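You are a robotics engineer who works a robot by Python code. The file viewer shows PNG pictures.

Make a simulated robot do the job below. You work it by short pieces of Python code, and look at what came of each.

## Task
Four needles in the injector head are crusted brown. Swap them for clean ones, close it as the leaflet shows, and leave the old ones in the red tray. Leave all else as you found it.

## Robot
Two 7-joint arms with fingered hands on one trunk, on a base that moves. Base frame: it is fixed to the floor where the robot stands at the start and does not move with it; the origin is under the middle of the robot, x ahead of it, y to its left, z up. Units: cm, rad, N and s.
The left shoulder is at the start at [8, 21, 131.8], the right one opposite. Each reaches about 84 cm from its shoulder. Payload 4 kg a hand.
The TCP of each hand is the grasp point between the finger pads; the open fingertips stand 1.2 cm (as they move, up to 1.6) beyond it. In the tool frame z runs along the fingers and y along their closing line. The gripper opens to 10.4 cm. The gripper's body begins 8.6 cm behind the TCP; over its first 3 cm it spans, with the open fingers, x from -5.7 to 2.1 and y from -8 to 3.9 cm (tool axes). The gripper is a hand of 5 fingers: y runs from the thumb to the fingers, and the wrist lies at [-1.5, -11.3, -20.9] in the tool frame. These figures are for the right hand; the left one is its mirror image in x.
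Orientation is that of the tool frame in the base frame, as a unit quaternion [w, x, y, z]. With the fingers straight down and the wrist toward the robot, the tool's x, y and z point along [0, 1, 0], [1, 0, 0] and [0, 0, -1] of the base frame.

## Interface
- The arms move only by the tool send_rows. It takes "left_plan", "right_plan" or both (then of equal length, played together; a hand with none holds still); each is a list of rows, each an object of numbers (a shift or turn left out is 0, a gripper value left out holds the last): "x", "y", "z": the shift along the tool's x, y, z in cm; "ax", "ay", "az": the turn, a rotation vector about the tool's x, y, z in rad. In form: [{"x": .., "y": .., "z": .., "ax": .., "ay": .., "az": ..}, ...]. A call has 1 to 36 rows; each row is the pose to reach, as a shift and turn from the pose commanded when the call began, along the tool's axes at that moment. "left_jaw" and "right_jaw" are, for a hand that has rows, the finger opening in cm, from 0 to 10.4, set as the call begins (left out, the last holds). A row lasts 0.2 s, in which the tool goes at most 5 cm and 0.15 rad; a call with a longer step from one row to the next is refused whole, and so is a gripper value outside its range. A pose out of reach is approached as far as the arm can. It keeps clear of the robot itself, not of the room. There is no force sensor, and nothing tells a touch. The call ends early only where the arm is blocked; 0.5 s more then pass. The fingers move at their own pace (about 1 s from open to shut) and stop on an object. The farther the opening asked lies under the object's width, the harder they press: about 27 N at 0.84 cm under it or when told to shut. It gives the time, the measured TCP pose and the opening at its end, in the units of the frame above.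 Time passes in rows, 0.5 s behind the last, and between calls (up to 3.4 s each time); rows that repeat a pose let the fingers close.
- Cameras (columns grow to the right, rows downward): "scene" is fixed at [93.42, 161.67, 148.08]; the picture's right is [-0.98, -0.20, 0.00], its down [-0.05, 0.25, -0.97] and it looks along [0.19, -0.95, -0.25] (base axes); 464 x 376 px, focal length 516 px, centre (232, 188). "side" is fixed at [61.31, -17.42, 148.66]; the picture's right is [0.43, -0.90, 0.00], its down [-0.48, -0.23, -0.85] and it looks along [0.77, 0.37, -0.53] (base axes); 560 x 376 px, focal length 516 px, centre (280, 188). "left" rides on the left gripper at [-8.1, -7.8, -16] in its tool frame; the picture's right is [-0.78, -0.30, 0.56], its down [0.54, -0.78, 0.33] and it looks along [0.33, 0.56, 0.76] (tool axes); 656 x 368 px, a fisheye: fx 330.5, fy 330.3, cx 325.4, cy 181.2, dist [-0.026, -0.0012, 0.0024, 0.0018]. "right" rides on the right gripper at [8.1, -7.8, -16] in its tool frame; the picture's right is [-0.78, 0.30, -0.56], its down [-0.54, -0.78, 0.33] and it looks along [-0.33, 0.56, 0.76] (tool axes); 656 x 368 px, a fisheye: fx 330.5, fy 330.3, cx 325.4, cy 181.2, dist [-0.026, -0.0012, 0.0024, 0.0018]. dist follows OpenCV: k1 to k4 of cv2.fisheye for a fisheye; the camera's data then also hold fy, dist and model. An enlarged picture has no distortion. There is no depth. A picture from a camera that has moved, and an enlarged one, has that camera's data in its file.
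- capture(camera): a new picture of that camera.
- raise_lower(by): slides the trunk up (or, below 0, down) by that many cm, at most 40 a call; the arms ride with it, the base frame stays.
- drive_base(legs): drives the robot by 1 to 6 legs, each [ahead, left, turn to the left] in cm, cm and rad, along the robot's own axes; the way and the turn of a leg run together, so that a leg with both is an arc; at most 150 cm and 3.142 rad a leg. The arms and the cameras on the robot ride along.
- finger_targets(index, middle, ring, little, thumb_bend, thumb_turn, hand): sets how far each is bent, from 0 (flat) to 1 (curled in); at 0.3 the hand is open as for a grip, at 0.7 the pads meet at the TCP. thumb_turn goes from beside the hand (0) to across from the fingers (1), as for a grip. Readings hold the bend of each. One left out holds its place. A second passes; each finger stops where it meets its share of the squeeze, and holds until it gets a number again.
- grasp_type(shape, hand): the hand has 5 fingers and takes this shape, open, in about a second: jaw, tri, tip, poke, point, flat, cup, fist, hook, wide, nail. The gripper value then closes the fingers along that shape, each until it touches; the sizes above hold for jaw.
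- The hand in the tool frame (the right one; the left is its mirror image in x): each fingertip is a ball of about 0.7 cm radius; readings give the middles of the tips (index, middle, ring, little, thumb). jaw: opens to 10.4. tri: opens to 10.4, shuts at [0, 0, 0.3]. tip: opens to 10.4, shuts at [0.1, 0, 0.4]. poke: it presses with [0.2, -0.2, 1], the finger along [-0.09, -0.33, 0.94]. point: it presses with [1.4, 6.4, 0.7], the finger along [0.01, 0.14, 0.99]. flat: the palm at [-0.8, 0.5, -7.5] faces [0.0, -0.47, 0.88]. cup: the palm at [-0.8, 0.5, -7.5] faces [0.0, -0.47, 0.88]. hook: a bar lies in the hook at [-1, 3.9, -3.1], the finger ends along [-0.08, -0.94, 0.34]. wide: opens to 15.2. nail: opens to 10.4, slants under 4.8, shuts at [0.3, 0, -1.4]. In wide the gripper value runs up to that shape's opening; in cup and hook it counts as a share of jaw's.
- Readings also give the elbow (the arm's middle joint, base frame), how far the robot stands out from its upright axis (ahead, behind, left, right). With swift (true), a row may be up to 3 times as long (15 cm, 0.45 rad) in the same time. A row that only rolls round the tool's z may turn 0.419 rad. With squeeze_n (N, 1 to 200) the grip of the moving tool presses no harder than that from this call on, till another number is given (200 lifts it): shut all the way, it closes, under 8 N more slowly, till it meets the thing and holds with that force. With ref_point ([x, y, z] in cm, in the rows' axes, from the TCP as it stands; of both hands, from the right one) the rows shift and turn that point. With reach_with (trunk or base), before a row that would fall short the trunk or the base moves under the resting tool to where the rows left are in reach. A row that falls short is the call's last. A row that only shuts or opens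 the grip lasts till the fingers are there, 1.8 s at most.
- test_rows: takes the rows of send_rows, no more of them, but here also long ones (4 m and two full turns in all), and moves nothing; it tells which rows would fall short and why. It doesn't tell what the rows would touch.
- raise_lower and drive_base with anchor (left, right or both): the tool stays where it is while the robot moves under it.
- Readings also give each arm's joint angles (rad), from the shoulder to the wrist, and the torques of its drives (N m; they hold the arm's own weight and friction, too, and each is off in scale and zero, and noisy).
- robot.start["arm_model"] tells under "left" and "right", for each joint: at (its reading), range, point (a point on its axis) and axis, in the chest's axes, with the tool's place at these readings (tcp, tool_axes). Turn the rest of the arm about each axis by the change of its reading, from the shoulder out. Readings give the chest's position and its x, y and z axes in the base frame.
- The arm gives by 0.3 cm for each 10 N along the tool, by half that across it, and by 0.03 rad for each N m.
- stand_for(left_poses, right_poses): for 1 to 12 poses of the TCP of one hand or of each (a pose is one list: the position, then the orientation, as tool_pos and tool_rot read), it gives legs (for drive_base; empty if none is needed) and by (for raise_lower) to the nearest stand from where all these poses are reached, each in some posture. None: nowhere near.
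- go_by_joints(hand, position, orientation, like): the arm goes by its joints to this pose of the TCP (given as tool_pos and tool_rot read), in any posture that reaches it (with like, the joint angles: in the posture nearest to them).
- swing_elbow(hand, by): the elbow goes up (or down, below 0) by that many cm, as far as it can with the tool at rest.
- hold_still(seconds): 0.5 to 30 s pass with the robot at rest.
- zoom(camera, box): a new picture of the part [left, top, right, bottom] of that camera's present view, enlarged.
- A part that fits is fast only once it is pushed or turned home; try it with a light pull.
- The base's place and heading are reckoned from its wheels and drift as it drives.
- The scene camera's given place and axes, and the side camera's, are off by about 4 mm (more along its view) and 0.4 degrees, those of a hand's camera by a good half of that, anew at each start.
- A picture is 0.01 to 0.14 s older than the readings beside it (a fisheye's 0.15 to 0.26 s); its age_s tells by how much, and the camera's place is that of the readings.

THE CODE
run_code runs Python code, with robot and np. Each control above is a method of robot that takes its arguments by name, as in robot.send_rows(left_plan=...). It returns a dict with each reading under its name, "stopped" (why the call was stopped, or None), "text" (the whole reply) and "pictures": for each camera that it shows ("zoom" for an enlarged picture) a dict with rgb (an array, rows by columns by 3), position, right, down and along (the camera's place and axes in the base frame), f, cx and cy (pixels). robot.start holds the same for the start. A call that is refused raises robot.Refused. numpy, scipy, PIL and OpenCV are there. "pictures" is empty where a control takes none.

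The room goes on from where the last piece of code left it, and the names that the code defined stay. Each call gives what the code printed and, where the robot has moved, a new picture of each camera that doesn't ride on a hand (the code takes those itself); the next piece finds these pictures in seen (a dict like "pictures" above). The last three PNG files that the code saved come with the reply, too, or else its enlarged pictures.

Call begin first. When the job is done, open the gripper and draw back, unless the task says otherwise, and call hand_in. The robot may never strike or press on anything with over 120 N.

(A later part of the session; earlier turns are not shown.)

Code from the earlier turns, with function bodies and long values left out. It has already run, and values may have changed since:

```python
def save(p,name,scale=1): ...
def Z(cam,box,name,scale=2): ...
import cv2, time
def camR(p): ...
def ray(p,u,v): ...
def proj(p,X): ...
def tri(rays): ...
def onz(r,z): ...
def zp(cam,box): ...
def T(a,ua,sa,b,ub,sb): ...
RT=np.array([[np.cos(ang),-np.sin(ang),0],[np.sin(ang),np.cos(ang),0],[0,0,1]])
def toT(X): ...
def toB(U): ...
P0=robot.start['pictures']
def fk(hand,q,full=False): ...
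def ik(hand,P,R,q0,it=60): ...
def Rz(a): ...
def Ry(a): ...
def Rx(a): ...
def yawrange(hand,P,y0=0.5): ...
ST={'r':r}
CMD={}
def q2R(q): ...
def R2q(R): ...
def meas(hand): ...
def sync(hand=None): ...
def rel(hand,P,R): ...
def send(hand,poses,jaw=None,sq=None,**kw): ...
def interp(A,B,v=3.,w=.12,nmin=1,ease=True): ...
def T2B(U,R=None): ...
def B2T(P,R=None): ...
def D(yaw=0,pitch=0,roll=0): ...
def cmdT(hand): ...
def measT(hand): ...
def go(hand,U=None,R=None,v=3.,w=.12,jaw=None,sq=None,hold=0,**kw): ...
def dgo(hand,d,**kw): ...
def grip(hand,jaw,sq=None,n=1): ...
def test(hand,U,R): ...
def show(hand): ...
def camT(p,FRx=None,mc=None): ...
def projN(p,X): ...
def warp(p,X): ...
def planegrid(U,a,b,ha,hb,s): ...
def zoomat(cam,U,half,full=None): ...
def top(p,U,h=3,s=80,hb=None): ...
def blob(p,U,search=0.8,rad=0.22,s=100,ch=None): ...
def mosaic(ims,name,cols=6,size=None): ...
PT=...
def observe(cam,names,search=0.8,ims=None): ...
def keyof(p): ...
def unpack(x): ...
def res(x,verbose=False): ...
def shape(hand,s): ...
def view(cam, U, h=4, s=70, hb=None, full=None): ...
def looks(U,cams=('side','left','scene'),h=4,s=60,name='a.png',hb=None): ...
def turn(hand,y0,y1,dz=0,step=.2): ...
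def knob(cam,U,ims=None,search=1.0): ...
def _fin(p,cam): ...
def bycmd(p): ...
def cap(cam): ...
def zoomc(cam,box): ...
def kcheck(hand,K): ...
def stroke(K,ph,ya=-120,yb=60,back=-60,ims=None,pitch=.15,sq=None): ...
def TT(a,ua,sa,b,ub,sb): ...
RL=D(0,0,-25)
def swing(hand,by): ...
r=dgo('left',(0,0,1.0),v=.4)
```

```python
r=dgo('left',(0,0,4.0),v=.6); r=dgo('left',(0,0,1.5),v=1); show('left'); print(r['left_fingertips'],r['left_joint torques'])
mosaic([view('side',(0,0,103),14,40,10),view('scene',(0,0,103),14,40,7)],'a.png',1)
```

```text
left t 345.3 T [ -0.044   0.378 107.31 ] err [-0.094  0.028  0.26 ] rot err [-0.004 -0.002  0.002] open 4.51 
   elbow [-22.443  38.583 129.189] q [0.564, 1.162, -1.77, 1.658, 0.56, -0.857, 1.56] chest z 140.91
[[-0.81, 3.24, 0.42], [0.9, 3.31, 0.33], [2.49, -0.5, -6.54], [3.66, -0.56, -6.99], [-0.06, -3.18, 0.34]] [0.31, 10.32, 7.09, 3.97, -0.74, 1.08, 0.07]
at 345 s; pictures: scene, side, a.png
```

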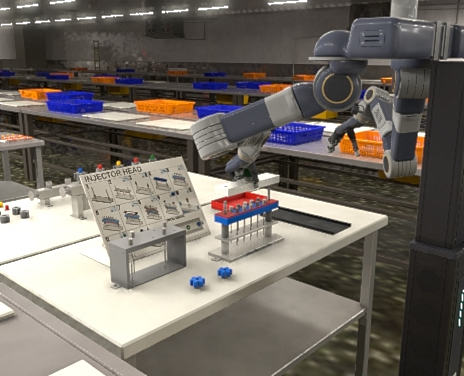

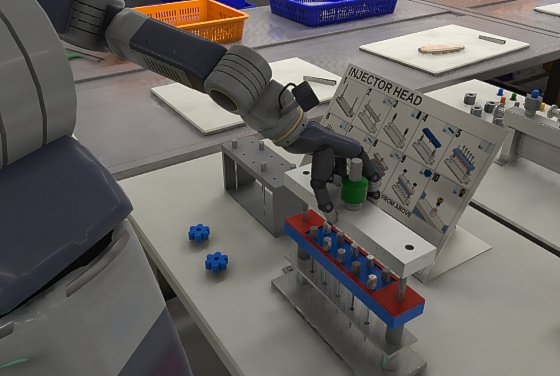

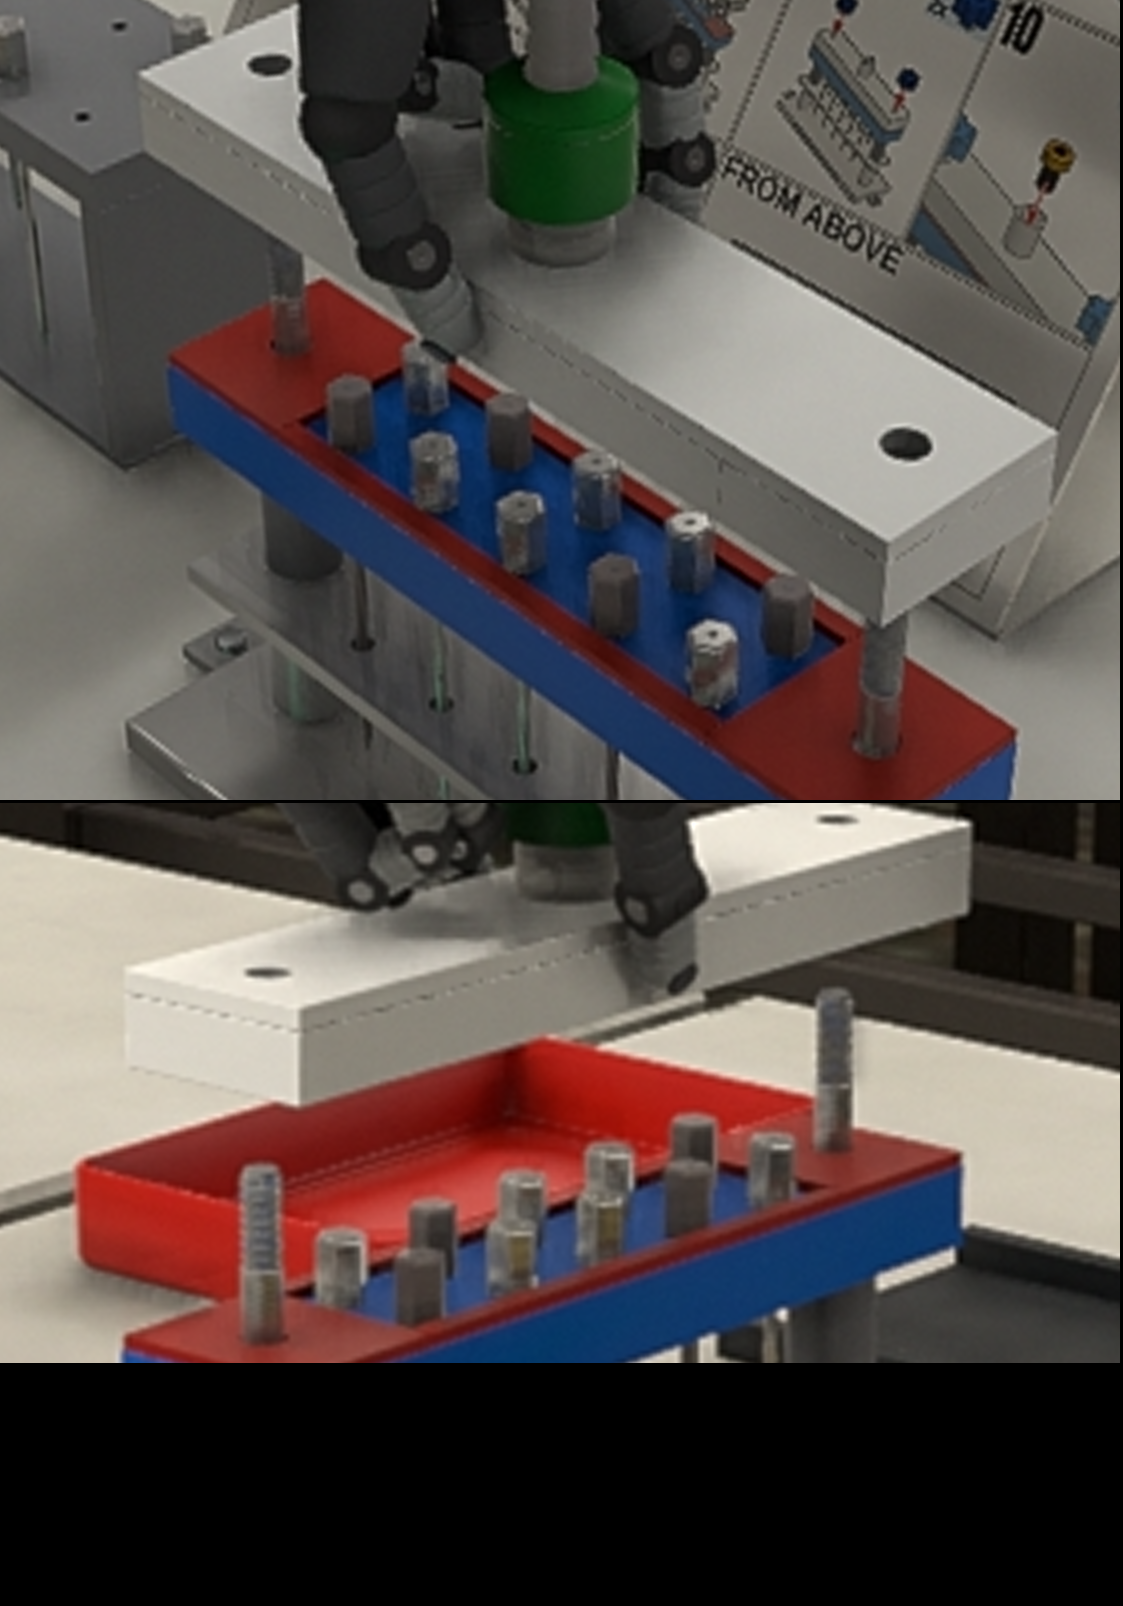

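```python
def hole3(U,rad,cams=('side','scene'),search=.8,ch=None,ims=None,it=2):
    U=np.array(U,float); ps=[zoomat(c,U,2.5) for c in cams]
    for _ in range(it):
        rs=[]
        for p in ps:
            o=camT(p)['position']; d=U-o; k=np.linalg.norm(d)/abs(d[2])
            c,q,im=blob(p,U,search*min(k,3) if _==0 else search,rad,60,ch); d=c-o; rs.append((o,d/np.linalg.norm(d)))
            if ims is not None and _==it-1: ims.append(im)
        U,e=tri(rs)
    return U,e
ims=[]
print(hole3((0,11,107.9),.58,ims=ims),hole3((0,-11,107.9),.58,ims=ims),cmdT('left')[0])
go('left',(-12.8,.35,107.05),v=2); go('left',(-12.8,.35,87.3),v=2); show('left')
print(hole3((-12.8,-11,88.1),.58,ims=ims),hole3((-12.8,11,88.1),.58,ims=ims))
mosaic(ims,'b.png',4,200)
mosaic([view('side',(-12,0,88),14,40,10),view('scene',(-12,0,88),14,40,7)],'a.png',1)
```

```text
(array([ -0.181,  10.888, 108.011]), [0.019, 0.019]) (array([  0.041, -11.148, 107.774]), [0.024, 0.024]) [  0.05   0.35 107.05]
left t 350.8 T [-12.943   0.416  87.311] err [-0.143  0.066  0.011] rot err [-0.004 -0.002  0.002] open 4.48 
   elbow [-32.557  37.269 117.83 ] q [0.813, 0.66, -2.236, 1.473, -0.278, -0.665, 1.962] chest z 140.82
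Traceback (most recent call last):
  File "code33", line 15, in <module>
    print(hole3((-12.8,-11,88.1),.58,ims=ims),hole3((-12.8,11,88.1),.58,ims=ims))
          ~~~~~^^^^^^^^^^^^^^^^^^^^^^^^^^^^^^
  File "code33", line 7, in hole3
    o=camT(p)['position']; d=U-o; k=np.linalg.norm(d)/abs(d[2])
      ~~~~^^^
  File "code12", line 6, in camT
    Rc=camR(p).T; u_,s_,vt=np.linalg.svd(Rc); Rc=u_@vt; o=np.array(p['position'],float)
       ~~~~^^^
  File "code6", line 7, in camR
    def camR(p): return np.array([p['right'],p['down'],p['along']])
                                  ~^^^^^^^^^
TypeError: 'NoneType' object is not subscriptable
at 351 s; pictures: scene, side, 496_zoom.png, 498_zoom.png, 503_zoom.png
```

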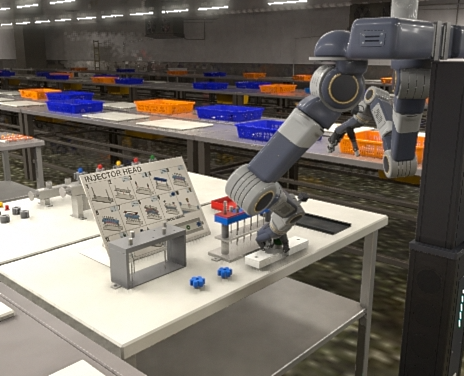

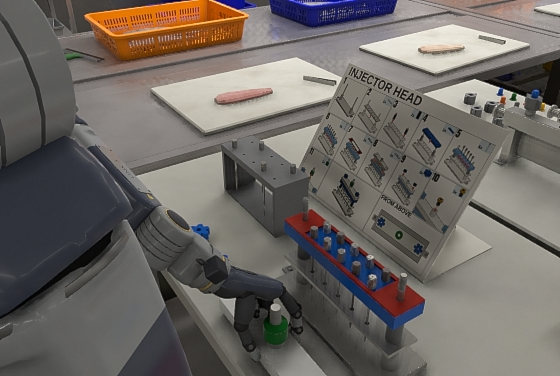

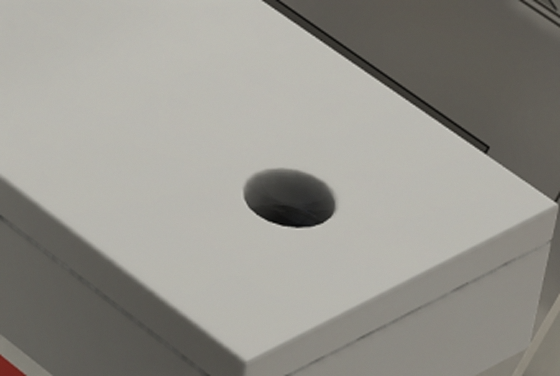

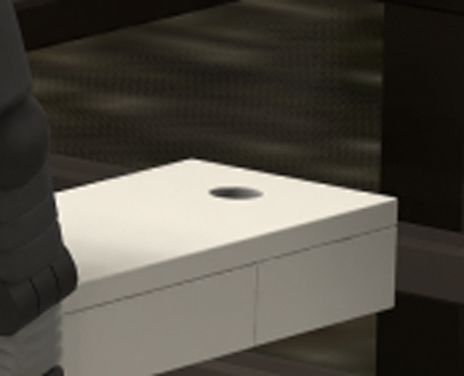

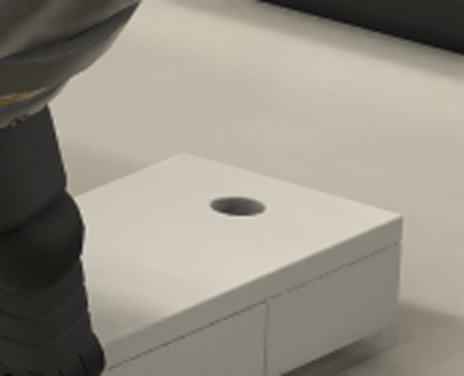

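```python
go('left',(-12.8,.35,86.45),v=.3); show('left'); LID_place=cmdT('left')
grip('left',7.6,n=4); dgo('left',(0,0.3,13),v=2); show('left')
go('left',(-8,12,112),D(-20),v=3); show('left')
mosaic([view('side',(0,0,99),11,52,7.5),view('scene',(-6,0,93),18,32,12)],'a.png',1)
```

```text
left t 352.1 T [-13.02    0.31   86.551] err [-0.22  -0.04   0.101] rot err [-0.004 -0.002  0.002] open 4.48 
   elbow [-32.532  36.593 117.51 ] q [0.806, 0.641, -2.227, 1.44, -0.293, -0.646, 1.965] chest z 140.82
left t 356.2 T [-12.698   0.62   99.681] err [ 0.102 -0.03   0.231] rot err [-0.004 -0.002  0.002] open 7.62 
   elbow [-28.732  40.208 123.043] q [0.782, 0.899, -2.143, 1.878, 0.021, -0.937, 1.845] chest z 140.86
left t 358.6 T [ -8.086  11.99  112.195] err [-0.086 -0.01   0.195] rot err [ 0.001 -0.    -0.   ] open 7.58 
   elbow [-25.028  44.594 144.245] q [0.787, 1.672, -1.95, 2.066, 0.81, -0.88, 1.269] chest z 140.42
at 359 s; pictures: scene, side, a.png
```

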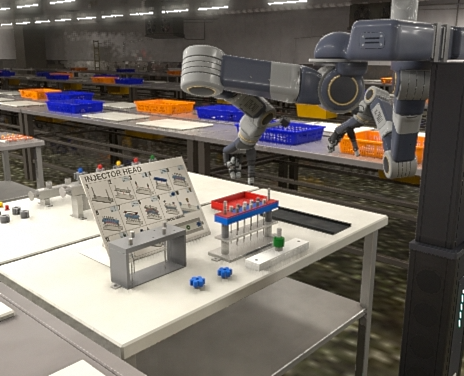

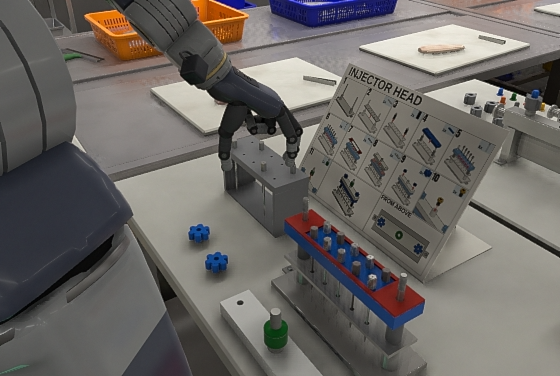

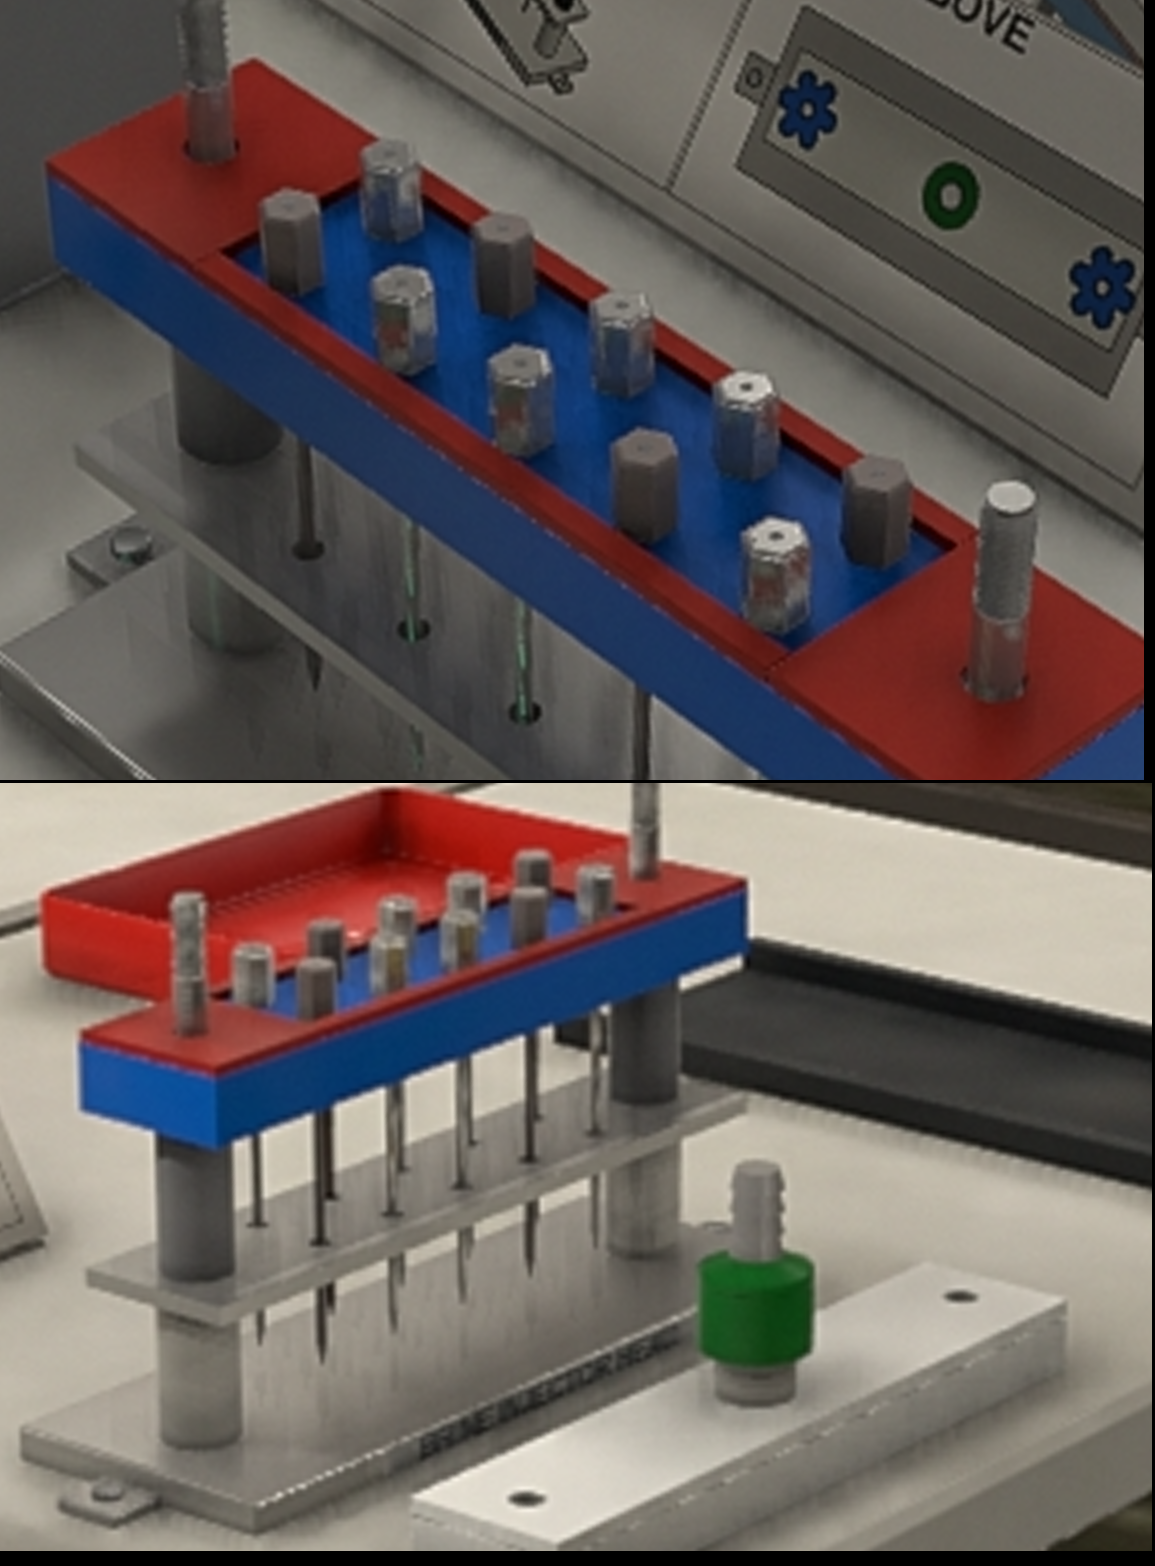

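```python
swing('left',-15)
go('left',(4,9,113),D(0),v=3); show('left')
ims=[]
for v0 in(4.5,-4.5):
    p=zoomat('left',(0,v0,100.35),6); im,_=top(p,(0,v0,100.35),5,60,4); ims.append(im)
for v0 in(4.5,-4.5):
    p=zoomat('side',(0,v0,100.35),5); im,_=top(p,(0,v0,100.35),5,60,4); ims.append(im)
for im,v0 in zip(ims,(4.5,-4.5)*2):
    for u in(-1.3,1.3):
        for v in(6.84,3.42,0,-3.42,-6.84): cv2.drawMarker(im,(int((5-(v-v0))*60),int((4-u)*60)),(255,255,0),cv2.MARKER_CROSS,8,1)
mosaic(ims,'a.png',2)
pr=cap('right'); save(pr,'b.png',1.5)
ps=zoomat('scene',(28,-34,87),13); save(ps,'c.png',2)
```

```text
None
left t 360.0 T [ -8.084  12.026 112.175] err [-0.084  0.026  0.175] rot err [ 0.001 -0.    -0.   ] open 7.58 
   elbow [-29.484  44.886 129.279] q [0.909, 1.168, -1.672, 2.061, 0.695, -1.223, 0.846] chest z 140.99
left t 361.8 T [  4.034   8.734 113.188] err [ 0.034 -0.266  0.188] rot err [ 0.003  0.003 -0.003] open 7.58 
   elbow [-21.008  37.14  130.21 ] q [0.492, 1.22, -1.457, 1.6, 0.656, -1.365, 1.075] chest z 140.73
at 362 s; pictures: scene, side, a.png, b.png, c.png
```

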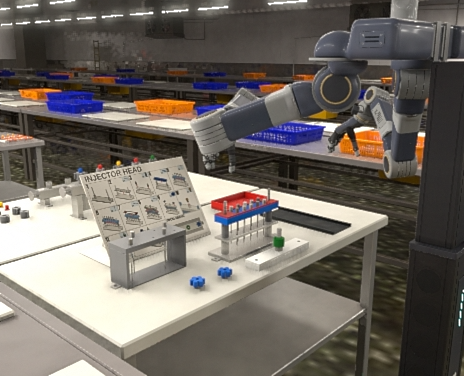

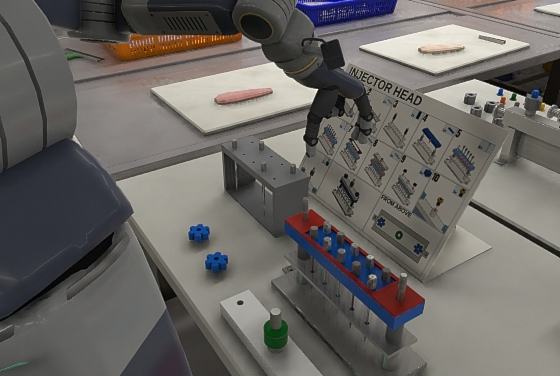

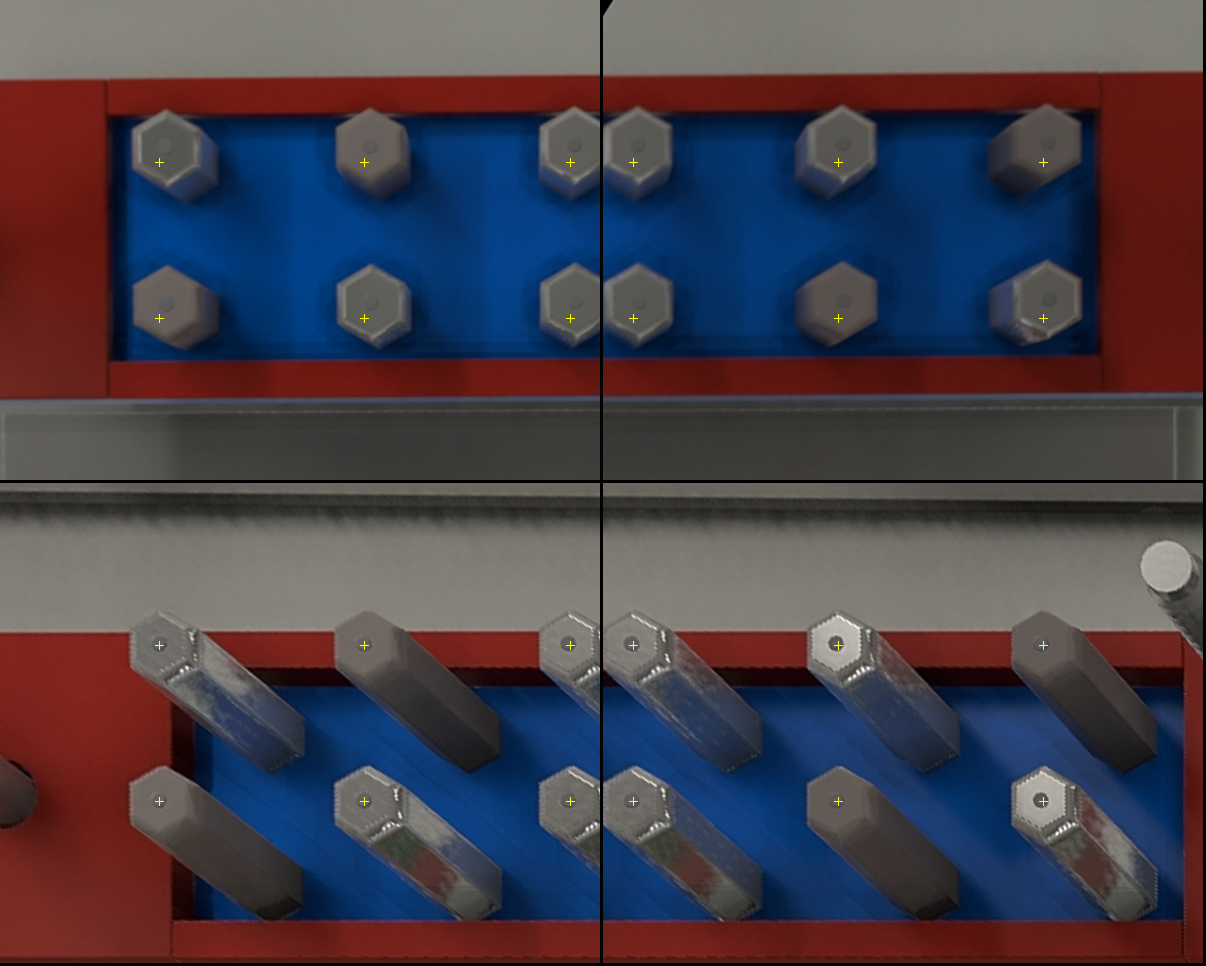

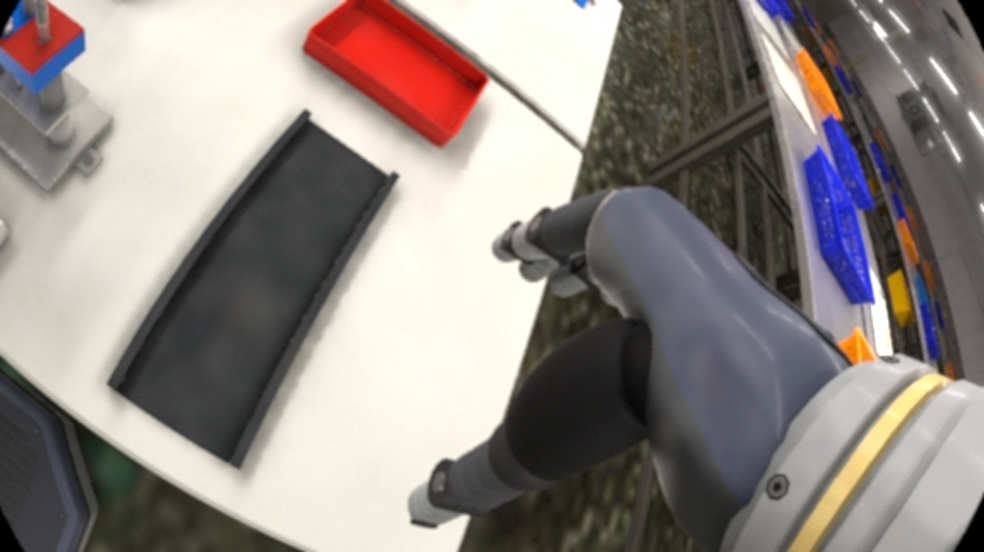

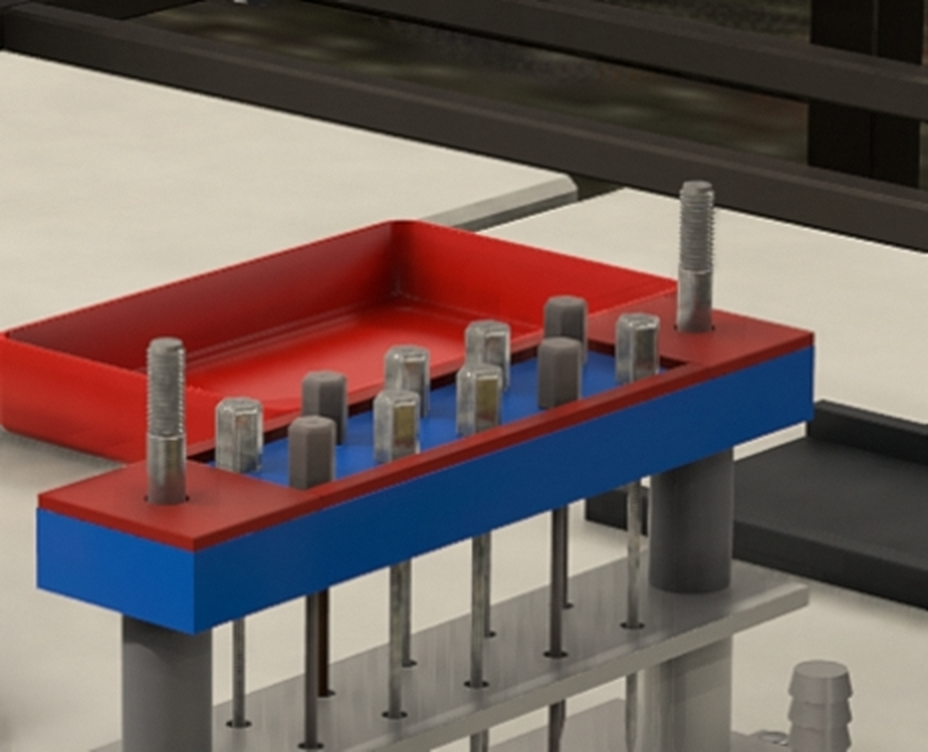

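```python
shape('left','tip')
for op,sq in[(3,200),(2.2,None),(1.8,None),(1.4,None),(1.0,None),(2.0,None),(0,5),(2.0,None),(0,10),(2.0,None)]:
    r=grip('left',op,sq=sq); t=r['left_fingertips']; print(op,sq,r['time_s'],r['left_opening'],t[0],t[4],t[1],r['left_bend'])
    r=grip('left',None or op,n=3) if False else send('left',[CMD['left']]*3); t=r['left_fingertips']; print('      ',r['time_s'],r['left_opening'],t[0],t[4],t[1])
p=zoomat('right',(27,-34,87),13); im,_=top(p,(27,-34,88.3),15,30,12)
p2=zoomat('scene',(27,-34,87),14); im2,_=top(p2,(27,-34,88.3),15,30,12)
mosaic([im,im2],'a.png',1)
```

```text
3 200 364.6 2.9 [0.07, 2.18, 0.38] [0.02, -2.28, 0.28] [0.9, -0.37, -4.72] [0.58, 0.93, 0.95, 0.96, 0.59, 1.0]
       365.2 2.97 [0.07, 2.18, 0.38] [0.02, -2.28, 0.28] [0.9, -0.37, -4.72]
2.2 None 366.2 1.89 [0.06, 1.61, 0.42] [0.03, -1.7, 0.31] [0.9, -0.37, -4.72] [0.62, 0.93, 0.95, 0.96, 0.63, 1.0]
       366.9 1.96 [-0.02, 1.7, 0.36] [-0.02, -1.94, 0.27] [0.9, -0.37, -4.72]
1.8 None 367.5 1.77 [-0.02, 1.7, 0.36] [-0.02, -1.68, 0.27] [0.9, -0.37, -4.72] [0.62, 0.93, 0.95, 0.96, 0.63, 1.0]
       368.2 1.71 [0.0, 1.59, 0.39] [-0.02, -1.68, 0.27] [0.9, -0.37, -4.72]
1.4 None 368.9 1.4 [-0.13, 1.0, 0.32] [-0.03, -1.1, 0.2] [0.91, -0.41, -4.79] [0.68, 0.94, 0.96, 0.97, 0.65, 1.0]
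       369.6 1.49 [-0.01, 1.37, 0.43] [0.05, -1.51, 0.35] [0.93, -0.39, -4.69]
1.0 None 370.5 1.04 [-0.23, 0.6, 0.17] [-0.15, -0.48, 0.13] [0.91, -0.32, -5.03] [0.71, 0.95, 0.97, 0.98, 0.67, 1.0]
       371.3 1.03 [-0.15, 1.2, 0.45] [0.02, -1.3, 0.32] [0.97, -0.3, -4.72]
2.0 None 372.0 1.97 [0.0, 1.49, 0.44] [0.07, -1.79, 0.31] [0.97, -0.3, -4.72] [0.62, 0.93, 0.95, 0.96, 0.62, 1.0]
       372.7 2.01 [0.0, 1.72, 0.43] [0.07, -1.79, 0.31] [0.97, -0.3, -4.72]
0 5 374.2 0.01 [-0.17, 0.47, 0.46] [-0.06, -0.69, 0.21] [0.89, -0.32, -4.83] [0.7, 0.94, 0.96, 0.97, 0.7, 1.0]
       375.3 0.01 [-0.2, 0.26, 0.5] [0.01, -0.74, 0.28] [0.96, -0.28, -5.67]
2.0 None 376.4 1.99 [-0.01, 1.67, 0.35] [0.07, -1.81, 0.25] [0.9, -0.38, -4.74] [0.61, 0.93, 0.95, 0.96, 0.62, 1.0]
       377.0 1.99 [-0.01, 1.67, 0.35] [0.07, -1.81, 0.25] [0.9, -0.38, -4.74]
0 10 378.3 0.0 [-0.07, 0.48, 0.36] [-0.09, -0.77, 0.35] [0.9, -0.38, -4.74] [0.69, 0.93, 0.95, 0.96, 0.7, 1.0]
       379.4 0.0 [-0.31, -0.09, 0.28] [0.69, -0.19, 0.2] [0.94, -0.33, -5.43]
2.0 None 380.4 1.99 [0.02, 1.58, 0.41] [-0.02, -1.81, 0.29] [0.89, -0.36, -4.65] [0.62, 0.93, 0.95, 0.96, 0.62, 1.0]
       381.1 2.05 [0.02, 1.58, 0.41] [-0.02, -1.81, 0.29] [0.89, -0.36, -4.65]
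at 381 s; pictures: scene, side, a.png
```

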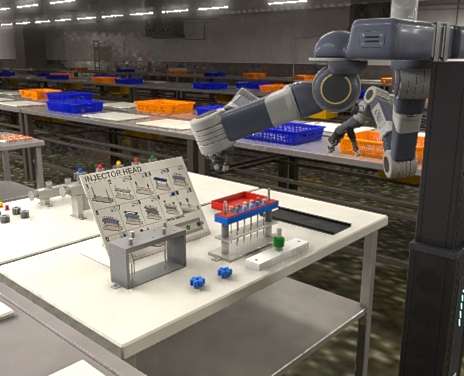

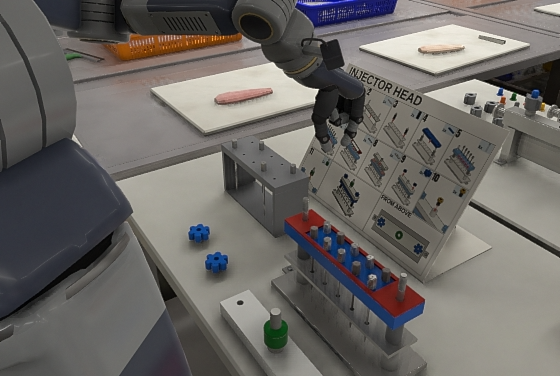

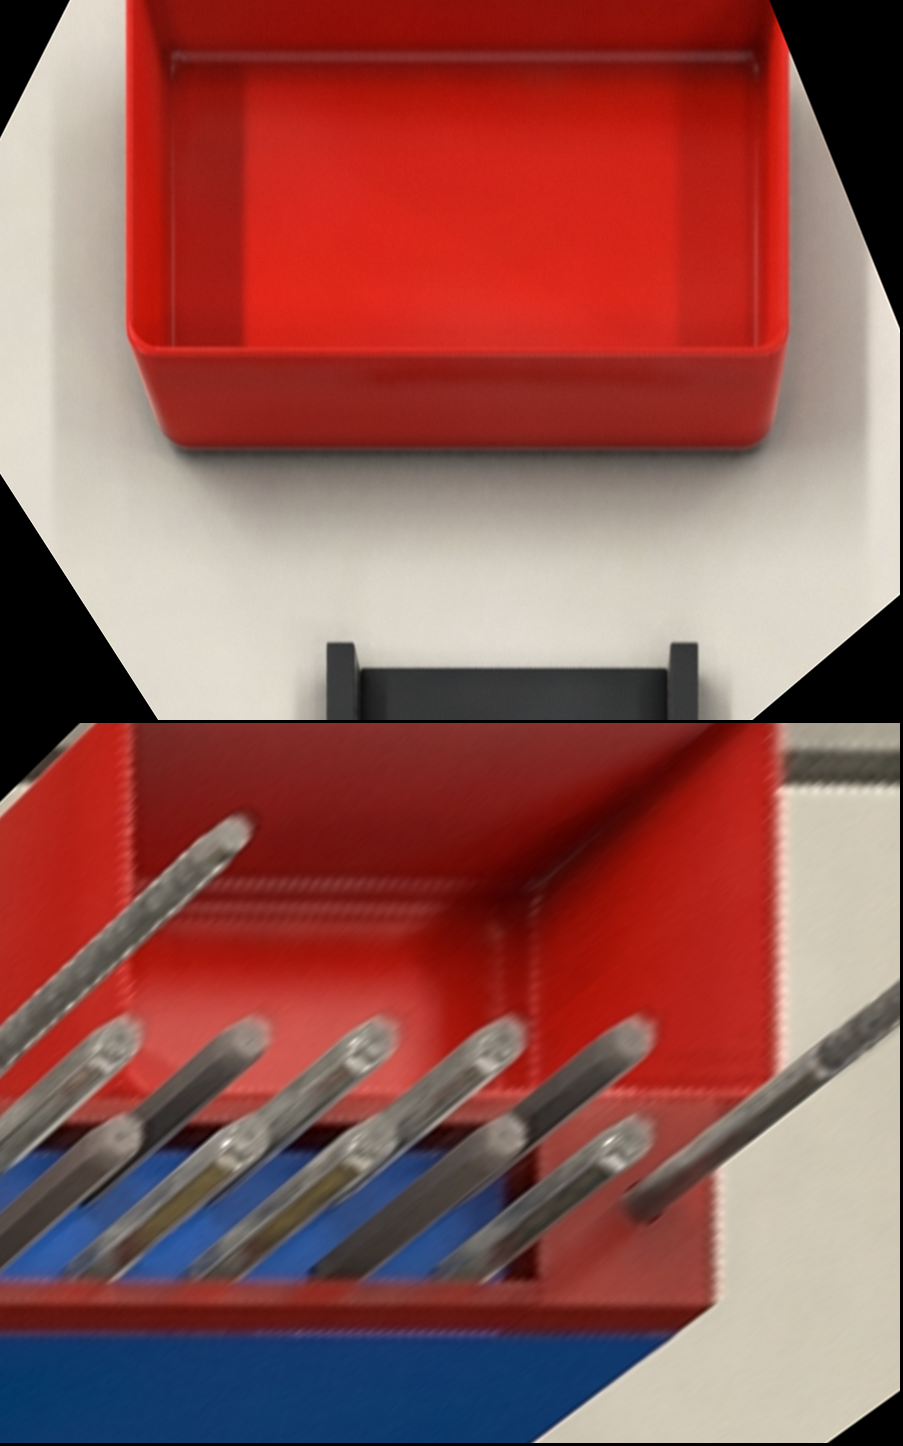

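```python
for c in('left','right'): P0[c]['cam']='x'
def rayT0(p,u,v):
    o,d=ray(p,u,v); return toT(o),RT.T@d
P0['scene']['cam']='scene'
# shelf front right corner
print('shelf FR',tri([ray(camT(P0['scene']),366,311),rayT0(P0['right'],405/1.4,(832-515)/1.4)]))
print('shelf FR',tri([ray(camT(P0['scene']),366,311),rayT0(P0['left'],860/1.4,121/1.4)]))
for n,(pa,pb) in dict(c1=((75/1.4,(932-515)/1.4),(0,0)),).items(): pass
a=cap('left'); b=cap('right')
save(np.vstack([P0['left']['rgb'],P0['right']['rgb']]),'a.png',1.6)
p=zoomc('scene',[290,240,464,376]); save(p,'b.png',2)
p=zoomc('right',[0,200,170,368]); save(p,'c.png',1.2)
```

```text
shelf FR (array([-15.389, -58.176,  44.004]), [0.347, 0.347])
shelf FR (array([-14.857, -59.284,  43.373]), [0.333, 0.333])
at 381 s; pictures: a.png, b.png, c.png
```

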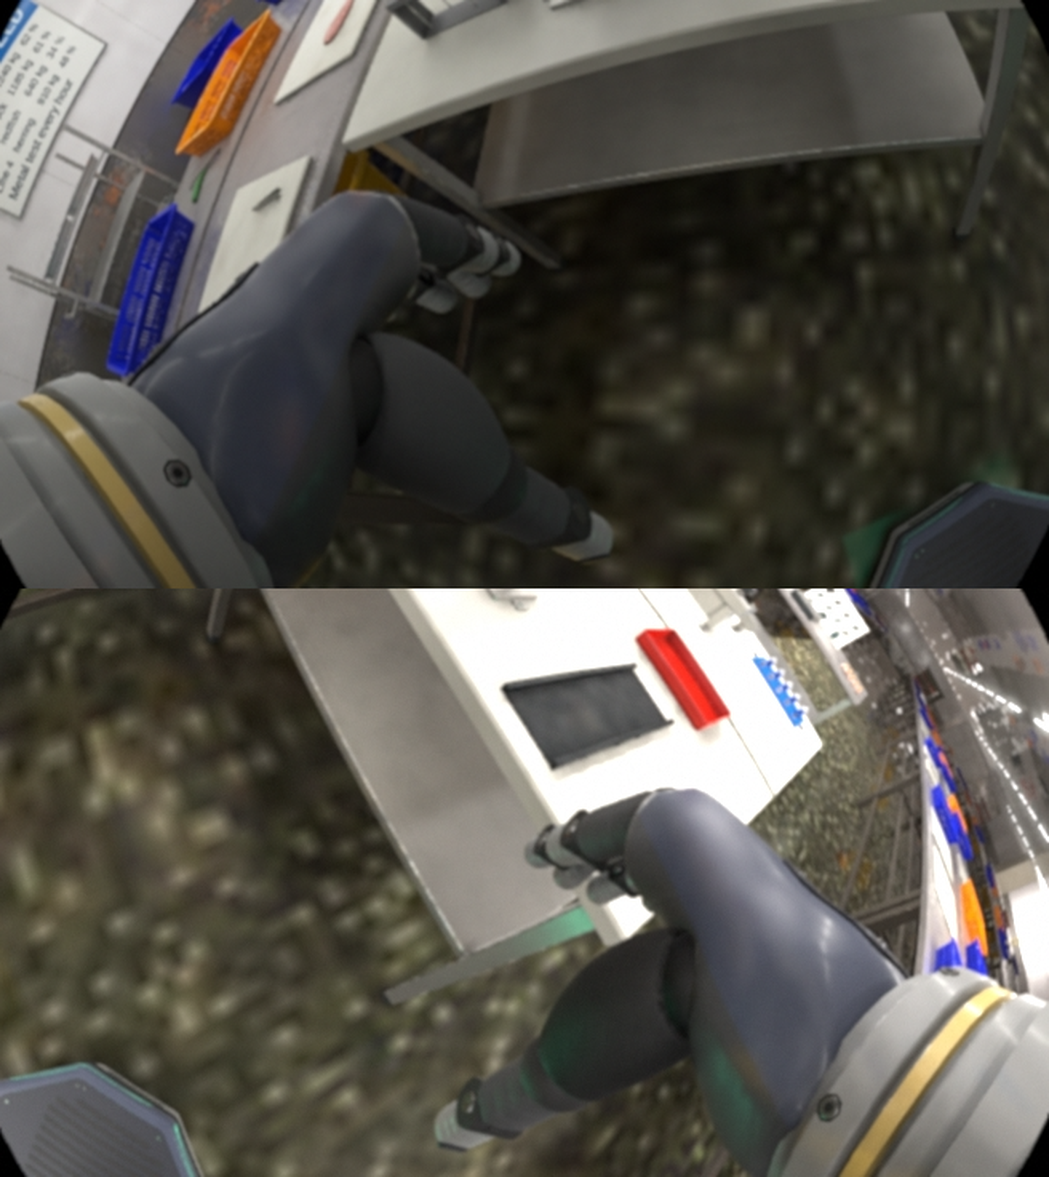

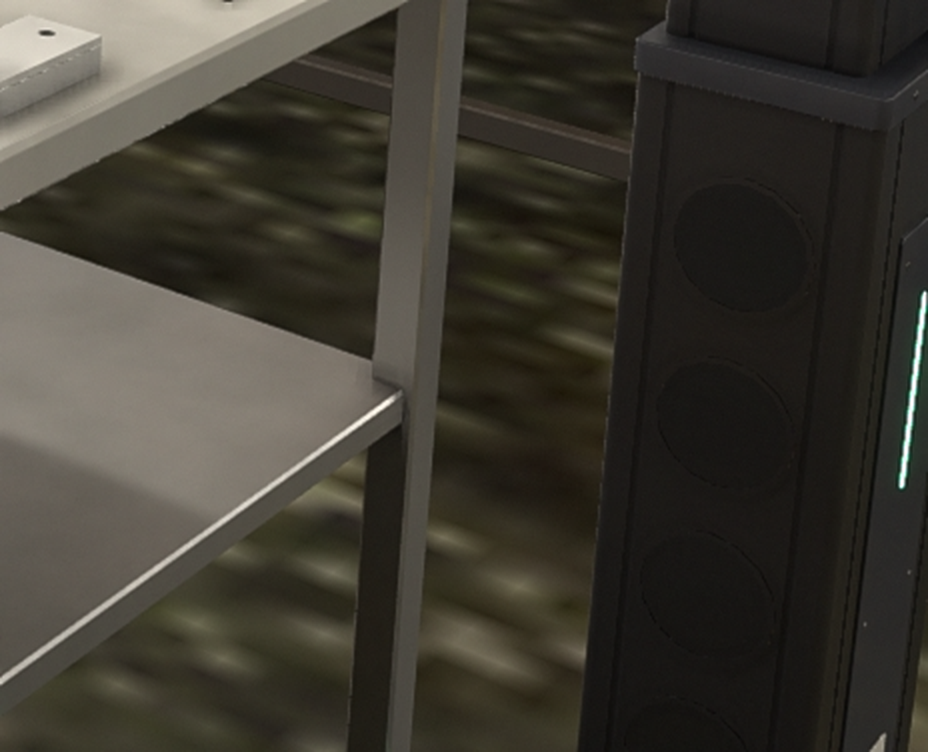

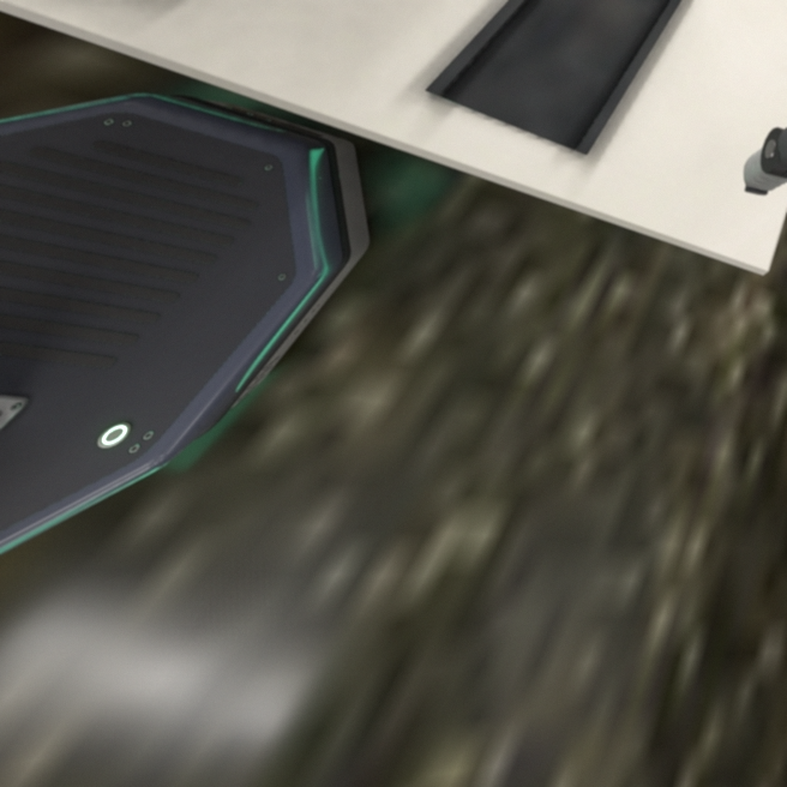

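```python
ims=[]
def holez(cam,U,rad,search=.8,ims=None,ch=None):
    p=zoomat(cam,U,2.5); c,q,im=blob(p,np.array(U,float),search,rad,60,ch)
    if ims is not None: ims.append(im)
    return c,q
X,e=hole3((-12.9,11,87.35),.58,ims=ims); print(X,e); PT['LL']=X
c,q=holez('scene',(-12.9,-11,X[2]),.58,1.2,ims); print(c,q)
go('left',(-6,0,110),D(0),v=3)
for U in [X,(-12.9,-11,X[2])]: print('left',holez('left',U,.58,.8,ims))
go('left',(-4,-6,110),D(-40),v=3)
for U in [X,(-12.9,-11,X[2])]: print('left',holez('left',U,.58,.8,ims))
mosaic(ims,'a.png',4,220)
```

```text
[-12.949  10.925  87.103] [0.004, 0.004]
[-13.059 -11.102  87.103] (np.float32(0.56179076), np.float32(0.5749559))
left (array([-12.923,  10.804,  87.103]), (np.float32(0.5756838), np.float32(0.5559772)))
left (array([-12.968, -11.142,  87.103]), (np.float32(0.5554213), np.float32(0.7354839)))
Traceback (most recent call last):
  File "code12", line 38, in top
    X=planegrid(U,[0,-1,0],[-1,0,0],h,hb or h,s); return warp(p,X),X
                                                         ~~~~^^^^^
  File "code12", line 25, in warp
    m=projN(camT(p),X).astype(np.float32)-0.5
            ~~~~^^^
  File "code12", line 6, in camT
    Rc=camR(p).T; u_,s_,vt=np.linalg.svd(Rc); Rc=u_@vt; o=np.array(p['position'],float)
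       ~~~~^^^
  File "code6", line 7, in camR
    def camR(p): return np.array([p['right'],p['down'],p['along']])
                                  ~^^^^^^^^^
TypeError: 'NoneType' object is not subscriptable
at 385 s; pictures: scene, side, 563_zoom.png, 566_zoom.png, 568_zoom.png
```

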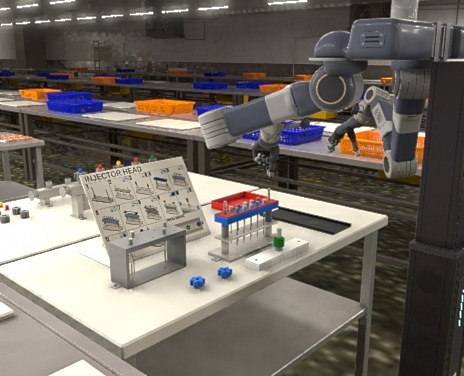

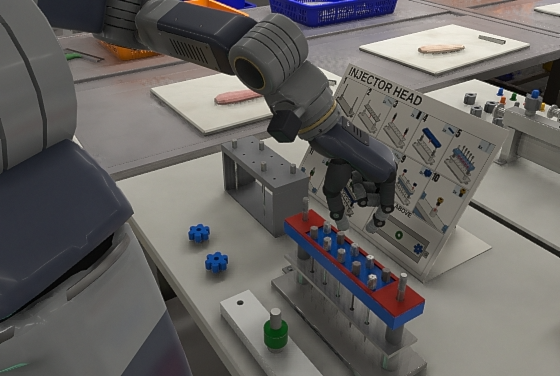

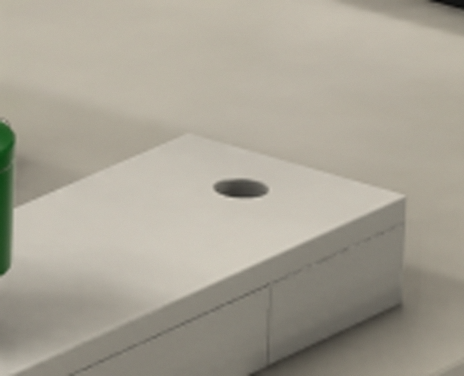

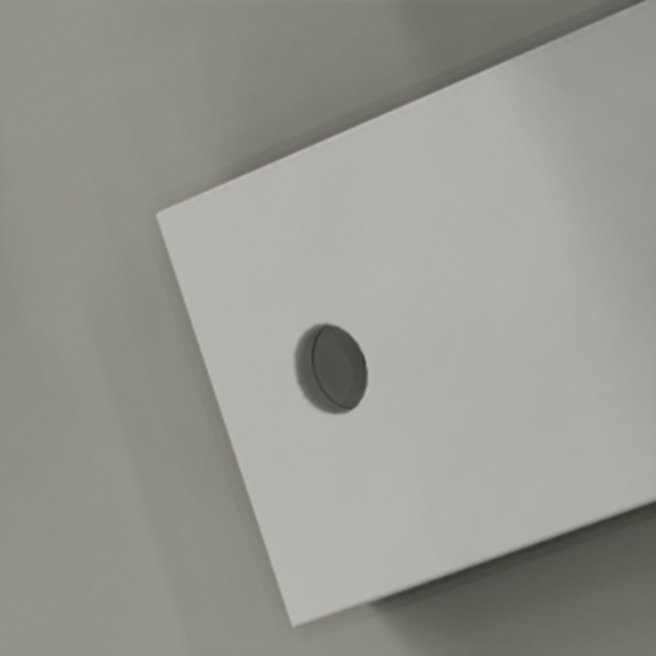

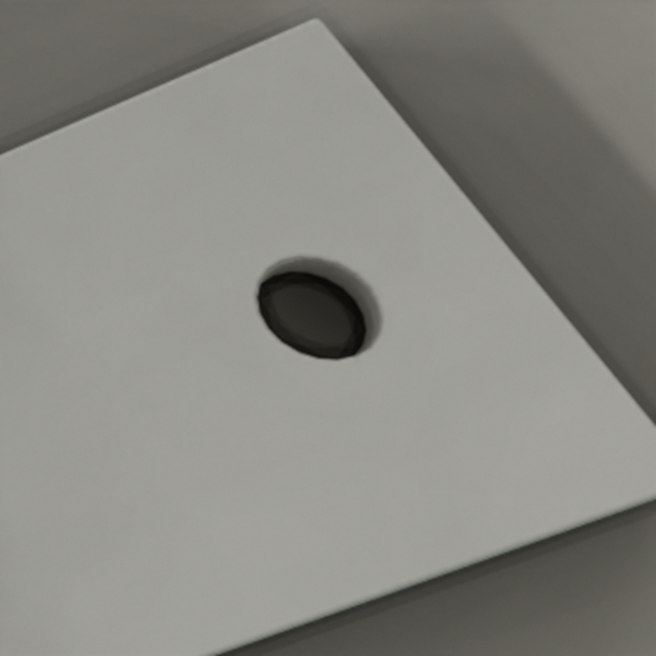

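```python
PT['LR']=np.array([-13.02,-11.11,87.1])
go('left',(-8,28,116),D(-30),v=4); show('left')
r=robot.drive_base(legs=[[7,0,0]]); ST['r']=r; print(r['stopped'],r['robot x, y, heading'],B2T([*r['robot x, y, heading'][:2],0])); sync()
RAD={'K':(.5,60,2),'F':(.24,100,None),'B':(.24,100,None),'L':(.57,60,None),'H':(.2,100,2)}
def observe(cam,names,search=0.8,ims=None,quiet=False):
    full=cap(cam); out=[]
    for n in names:
        p=zoomat(cam,PT[n],2.5,full)
        if p is None: continue
        c,q,im=blob(p,PT[n],search,*RAD[n[0]])
        if c is None or q[1]<.4: continue
        if not quiet: print(cam,n,c-PT[n],np.round(q,2))
        out.append((n,{k:v for k,v in p.items() if k!='rgb'},projN(camT(p),c),q))
        if ims is not None: ims.append(im)
    return out
ims=[]; RK=['F2','F3','F5','B1','B3','B4']
OB2=observe('left',RK+['LL','LR'],.8,ims)
go('left',(-4,36,112),D(10),v=4); OB2+=observe('left',RK+['LL','LR'],.8,ims)
go('left',(-8,22,112),D(20),v=4); OB2+=observe('left',RK+['LL','LR'],.8,ims)
go('left',(-14,42,126),D(-10),v=4); show('left')
shape('right','tip'); grip('right',2.4,n=4)
go('right',(-8,-16,112),D(30),v=4); OB2+=observe('right',RK+['LL','LR'],.8,ims); show('right')
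go('right',(-8,-4,112),D(55),v=4); OB2+=observe('right',RK+['LL','LR'],.8,ims); show('right')
mosaic(ims,'a.png',8,140)
```

```text
left t 388.9 T [ -8.038  28.102 116.058] err [-0.038  0.102  0.058] rot err [ 0.    -0.001 -0.001] open 2.05 
   elbow [-42.549  51.294 134.234] q [1.428, 1.358, -1.574, 1.955, 1.382, -1.0, -0.026] chest z 140.73
None [81.33, 23.61, -0.528] [-45.49    0.445  -0.091]
left F2 [-0.035 -0.117  0.   ] [0.26 0.77]
left F3 [-0.032 -0.109 -0.   ] [0.26 0.76]
left F5 [-0.018 -0.09   0.   ] [0.26 0.73]
left B1 [-0.062 -0.136 -0.   ] [0.25 0.8 ]
left B4 [-0.045 -0.099  0.   ] [0.26 0.77]
left LL [ 0.018 -0.13   0.   ] [0.56 0.54]
left LR [ 0.016 -0.242 -0.   ] [0.57 0.48]
left F2 [-0.22   0.191 -0.   ] [0.25 0.79]
left F3 [-0.19  0.21 -0.  ] [0.25 0.75]
left F5 [-0.12   0.259  0.   ] [0.26 0.71]
left B1 [-0.3    0.194  0.   ] [0.25 0.8 ]
left B3 [-0.237  0.239 -0.   ] [0.25 0.81]
left B4 [-0.204  0.269  0.   ] [0.25 0.76]
left LL [0.097 0.14  0.   ] [0.57 0.47]
left F3 [0.625 0.192 0.   ] [0.29 0.57]
left F5 [ 0.057 -0.114 -0.   ] [0.25 0.78]
left B3 [ 0.031 -0.149 -0.   ] [0.25 0.81]
left B4 [ 0.036 -0.131  0.   ] [0.25 0.81]
left LL [ 0.089 -0.107 -0.   ] [0.56 0.73]
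left t 397.3 T [-14.072  41.965 126.099] err [-0.072 -0.035  0.099] rot err [-0.003 -0.005  0.002] open 2.05 
   elbow [-46.125  45.867 124.962] q [1.833, 1.059, -0.873, 2.073, 1.484, -1.742, -0.164] chest z 140.75
right LL [0.273 0.28  0.   ] [0.58 0.54]
right LR [ 0.266  0.17  -0.   ] [0.56 0.72]
right t 404.0 T [ -7.937 -15.897 112.014] err [0.063 0.103 0.014] rot err [-0.004 -0.003 -0.003] open 2.28 
   elbow [-37.414 -20.792 110.425] q [0.654, 0.056, -0.508, 2.29, 0.405, -1.772, -0.447] chest z 140.79
right F3 [ 0.113 -0.091  0.   ] [0.25 0.73]
right F5 [ 0.113 -0.095  0.   ] [0.25 0.74]
right B3 [ 0.107 -0.091  0.   ] [0.25 0.74]
right B4 [ 0.104 -0.089  0.   ] [0.25 0.74]
right LL [ 0.156 -0.087 -0.   ] [0.58 0.52]
right LR [ 0.15  -0.081 -0.   ] [0.57 0.6 ]
right t 406.3 T [ -8.265  -4.165 112.122] err [-0.265 -0.165  0.122] rot err [ 0.001 -0.005  0.   ] open 2.28 
   elbow [-32.195 -23.766 111.043] q [0.443, 0.239, -0.742, 2.155, 0.524, -1.726, -0.374] chest z 140.84
at 406 s; pictures: scene, side, a.png
```

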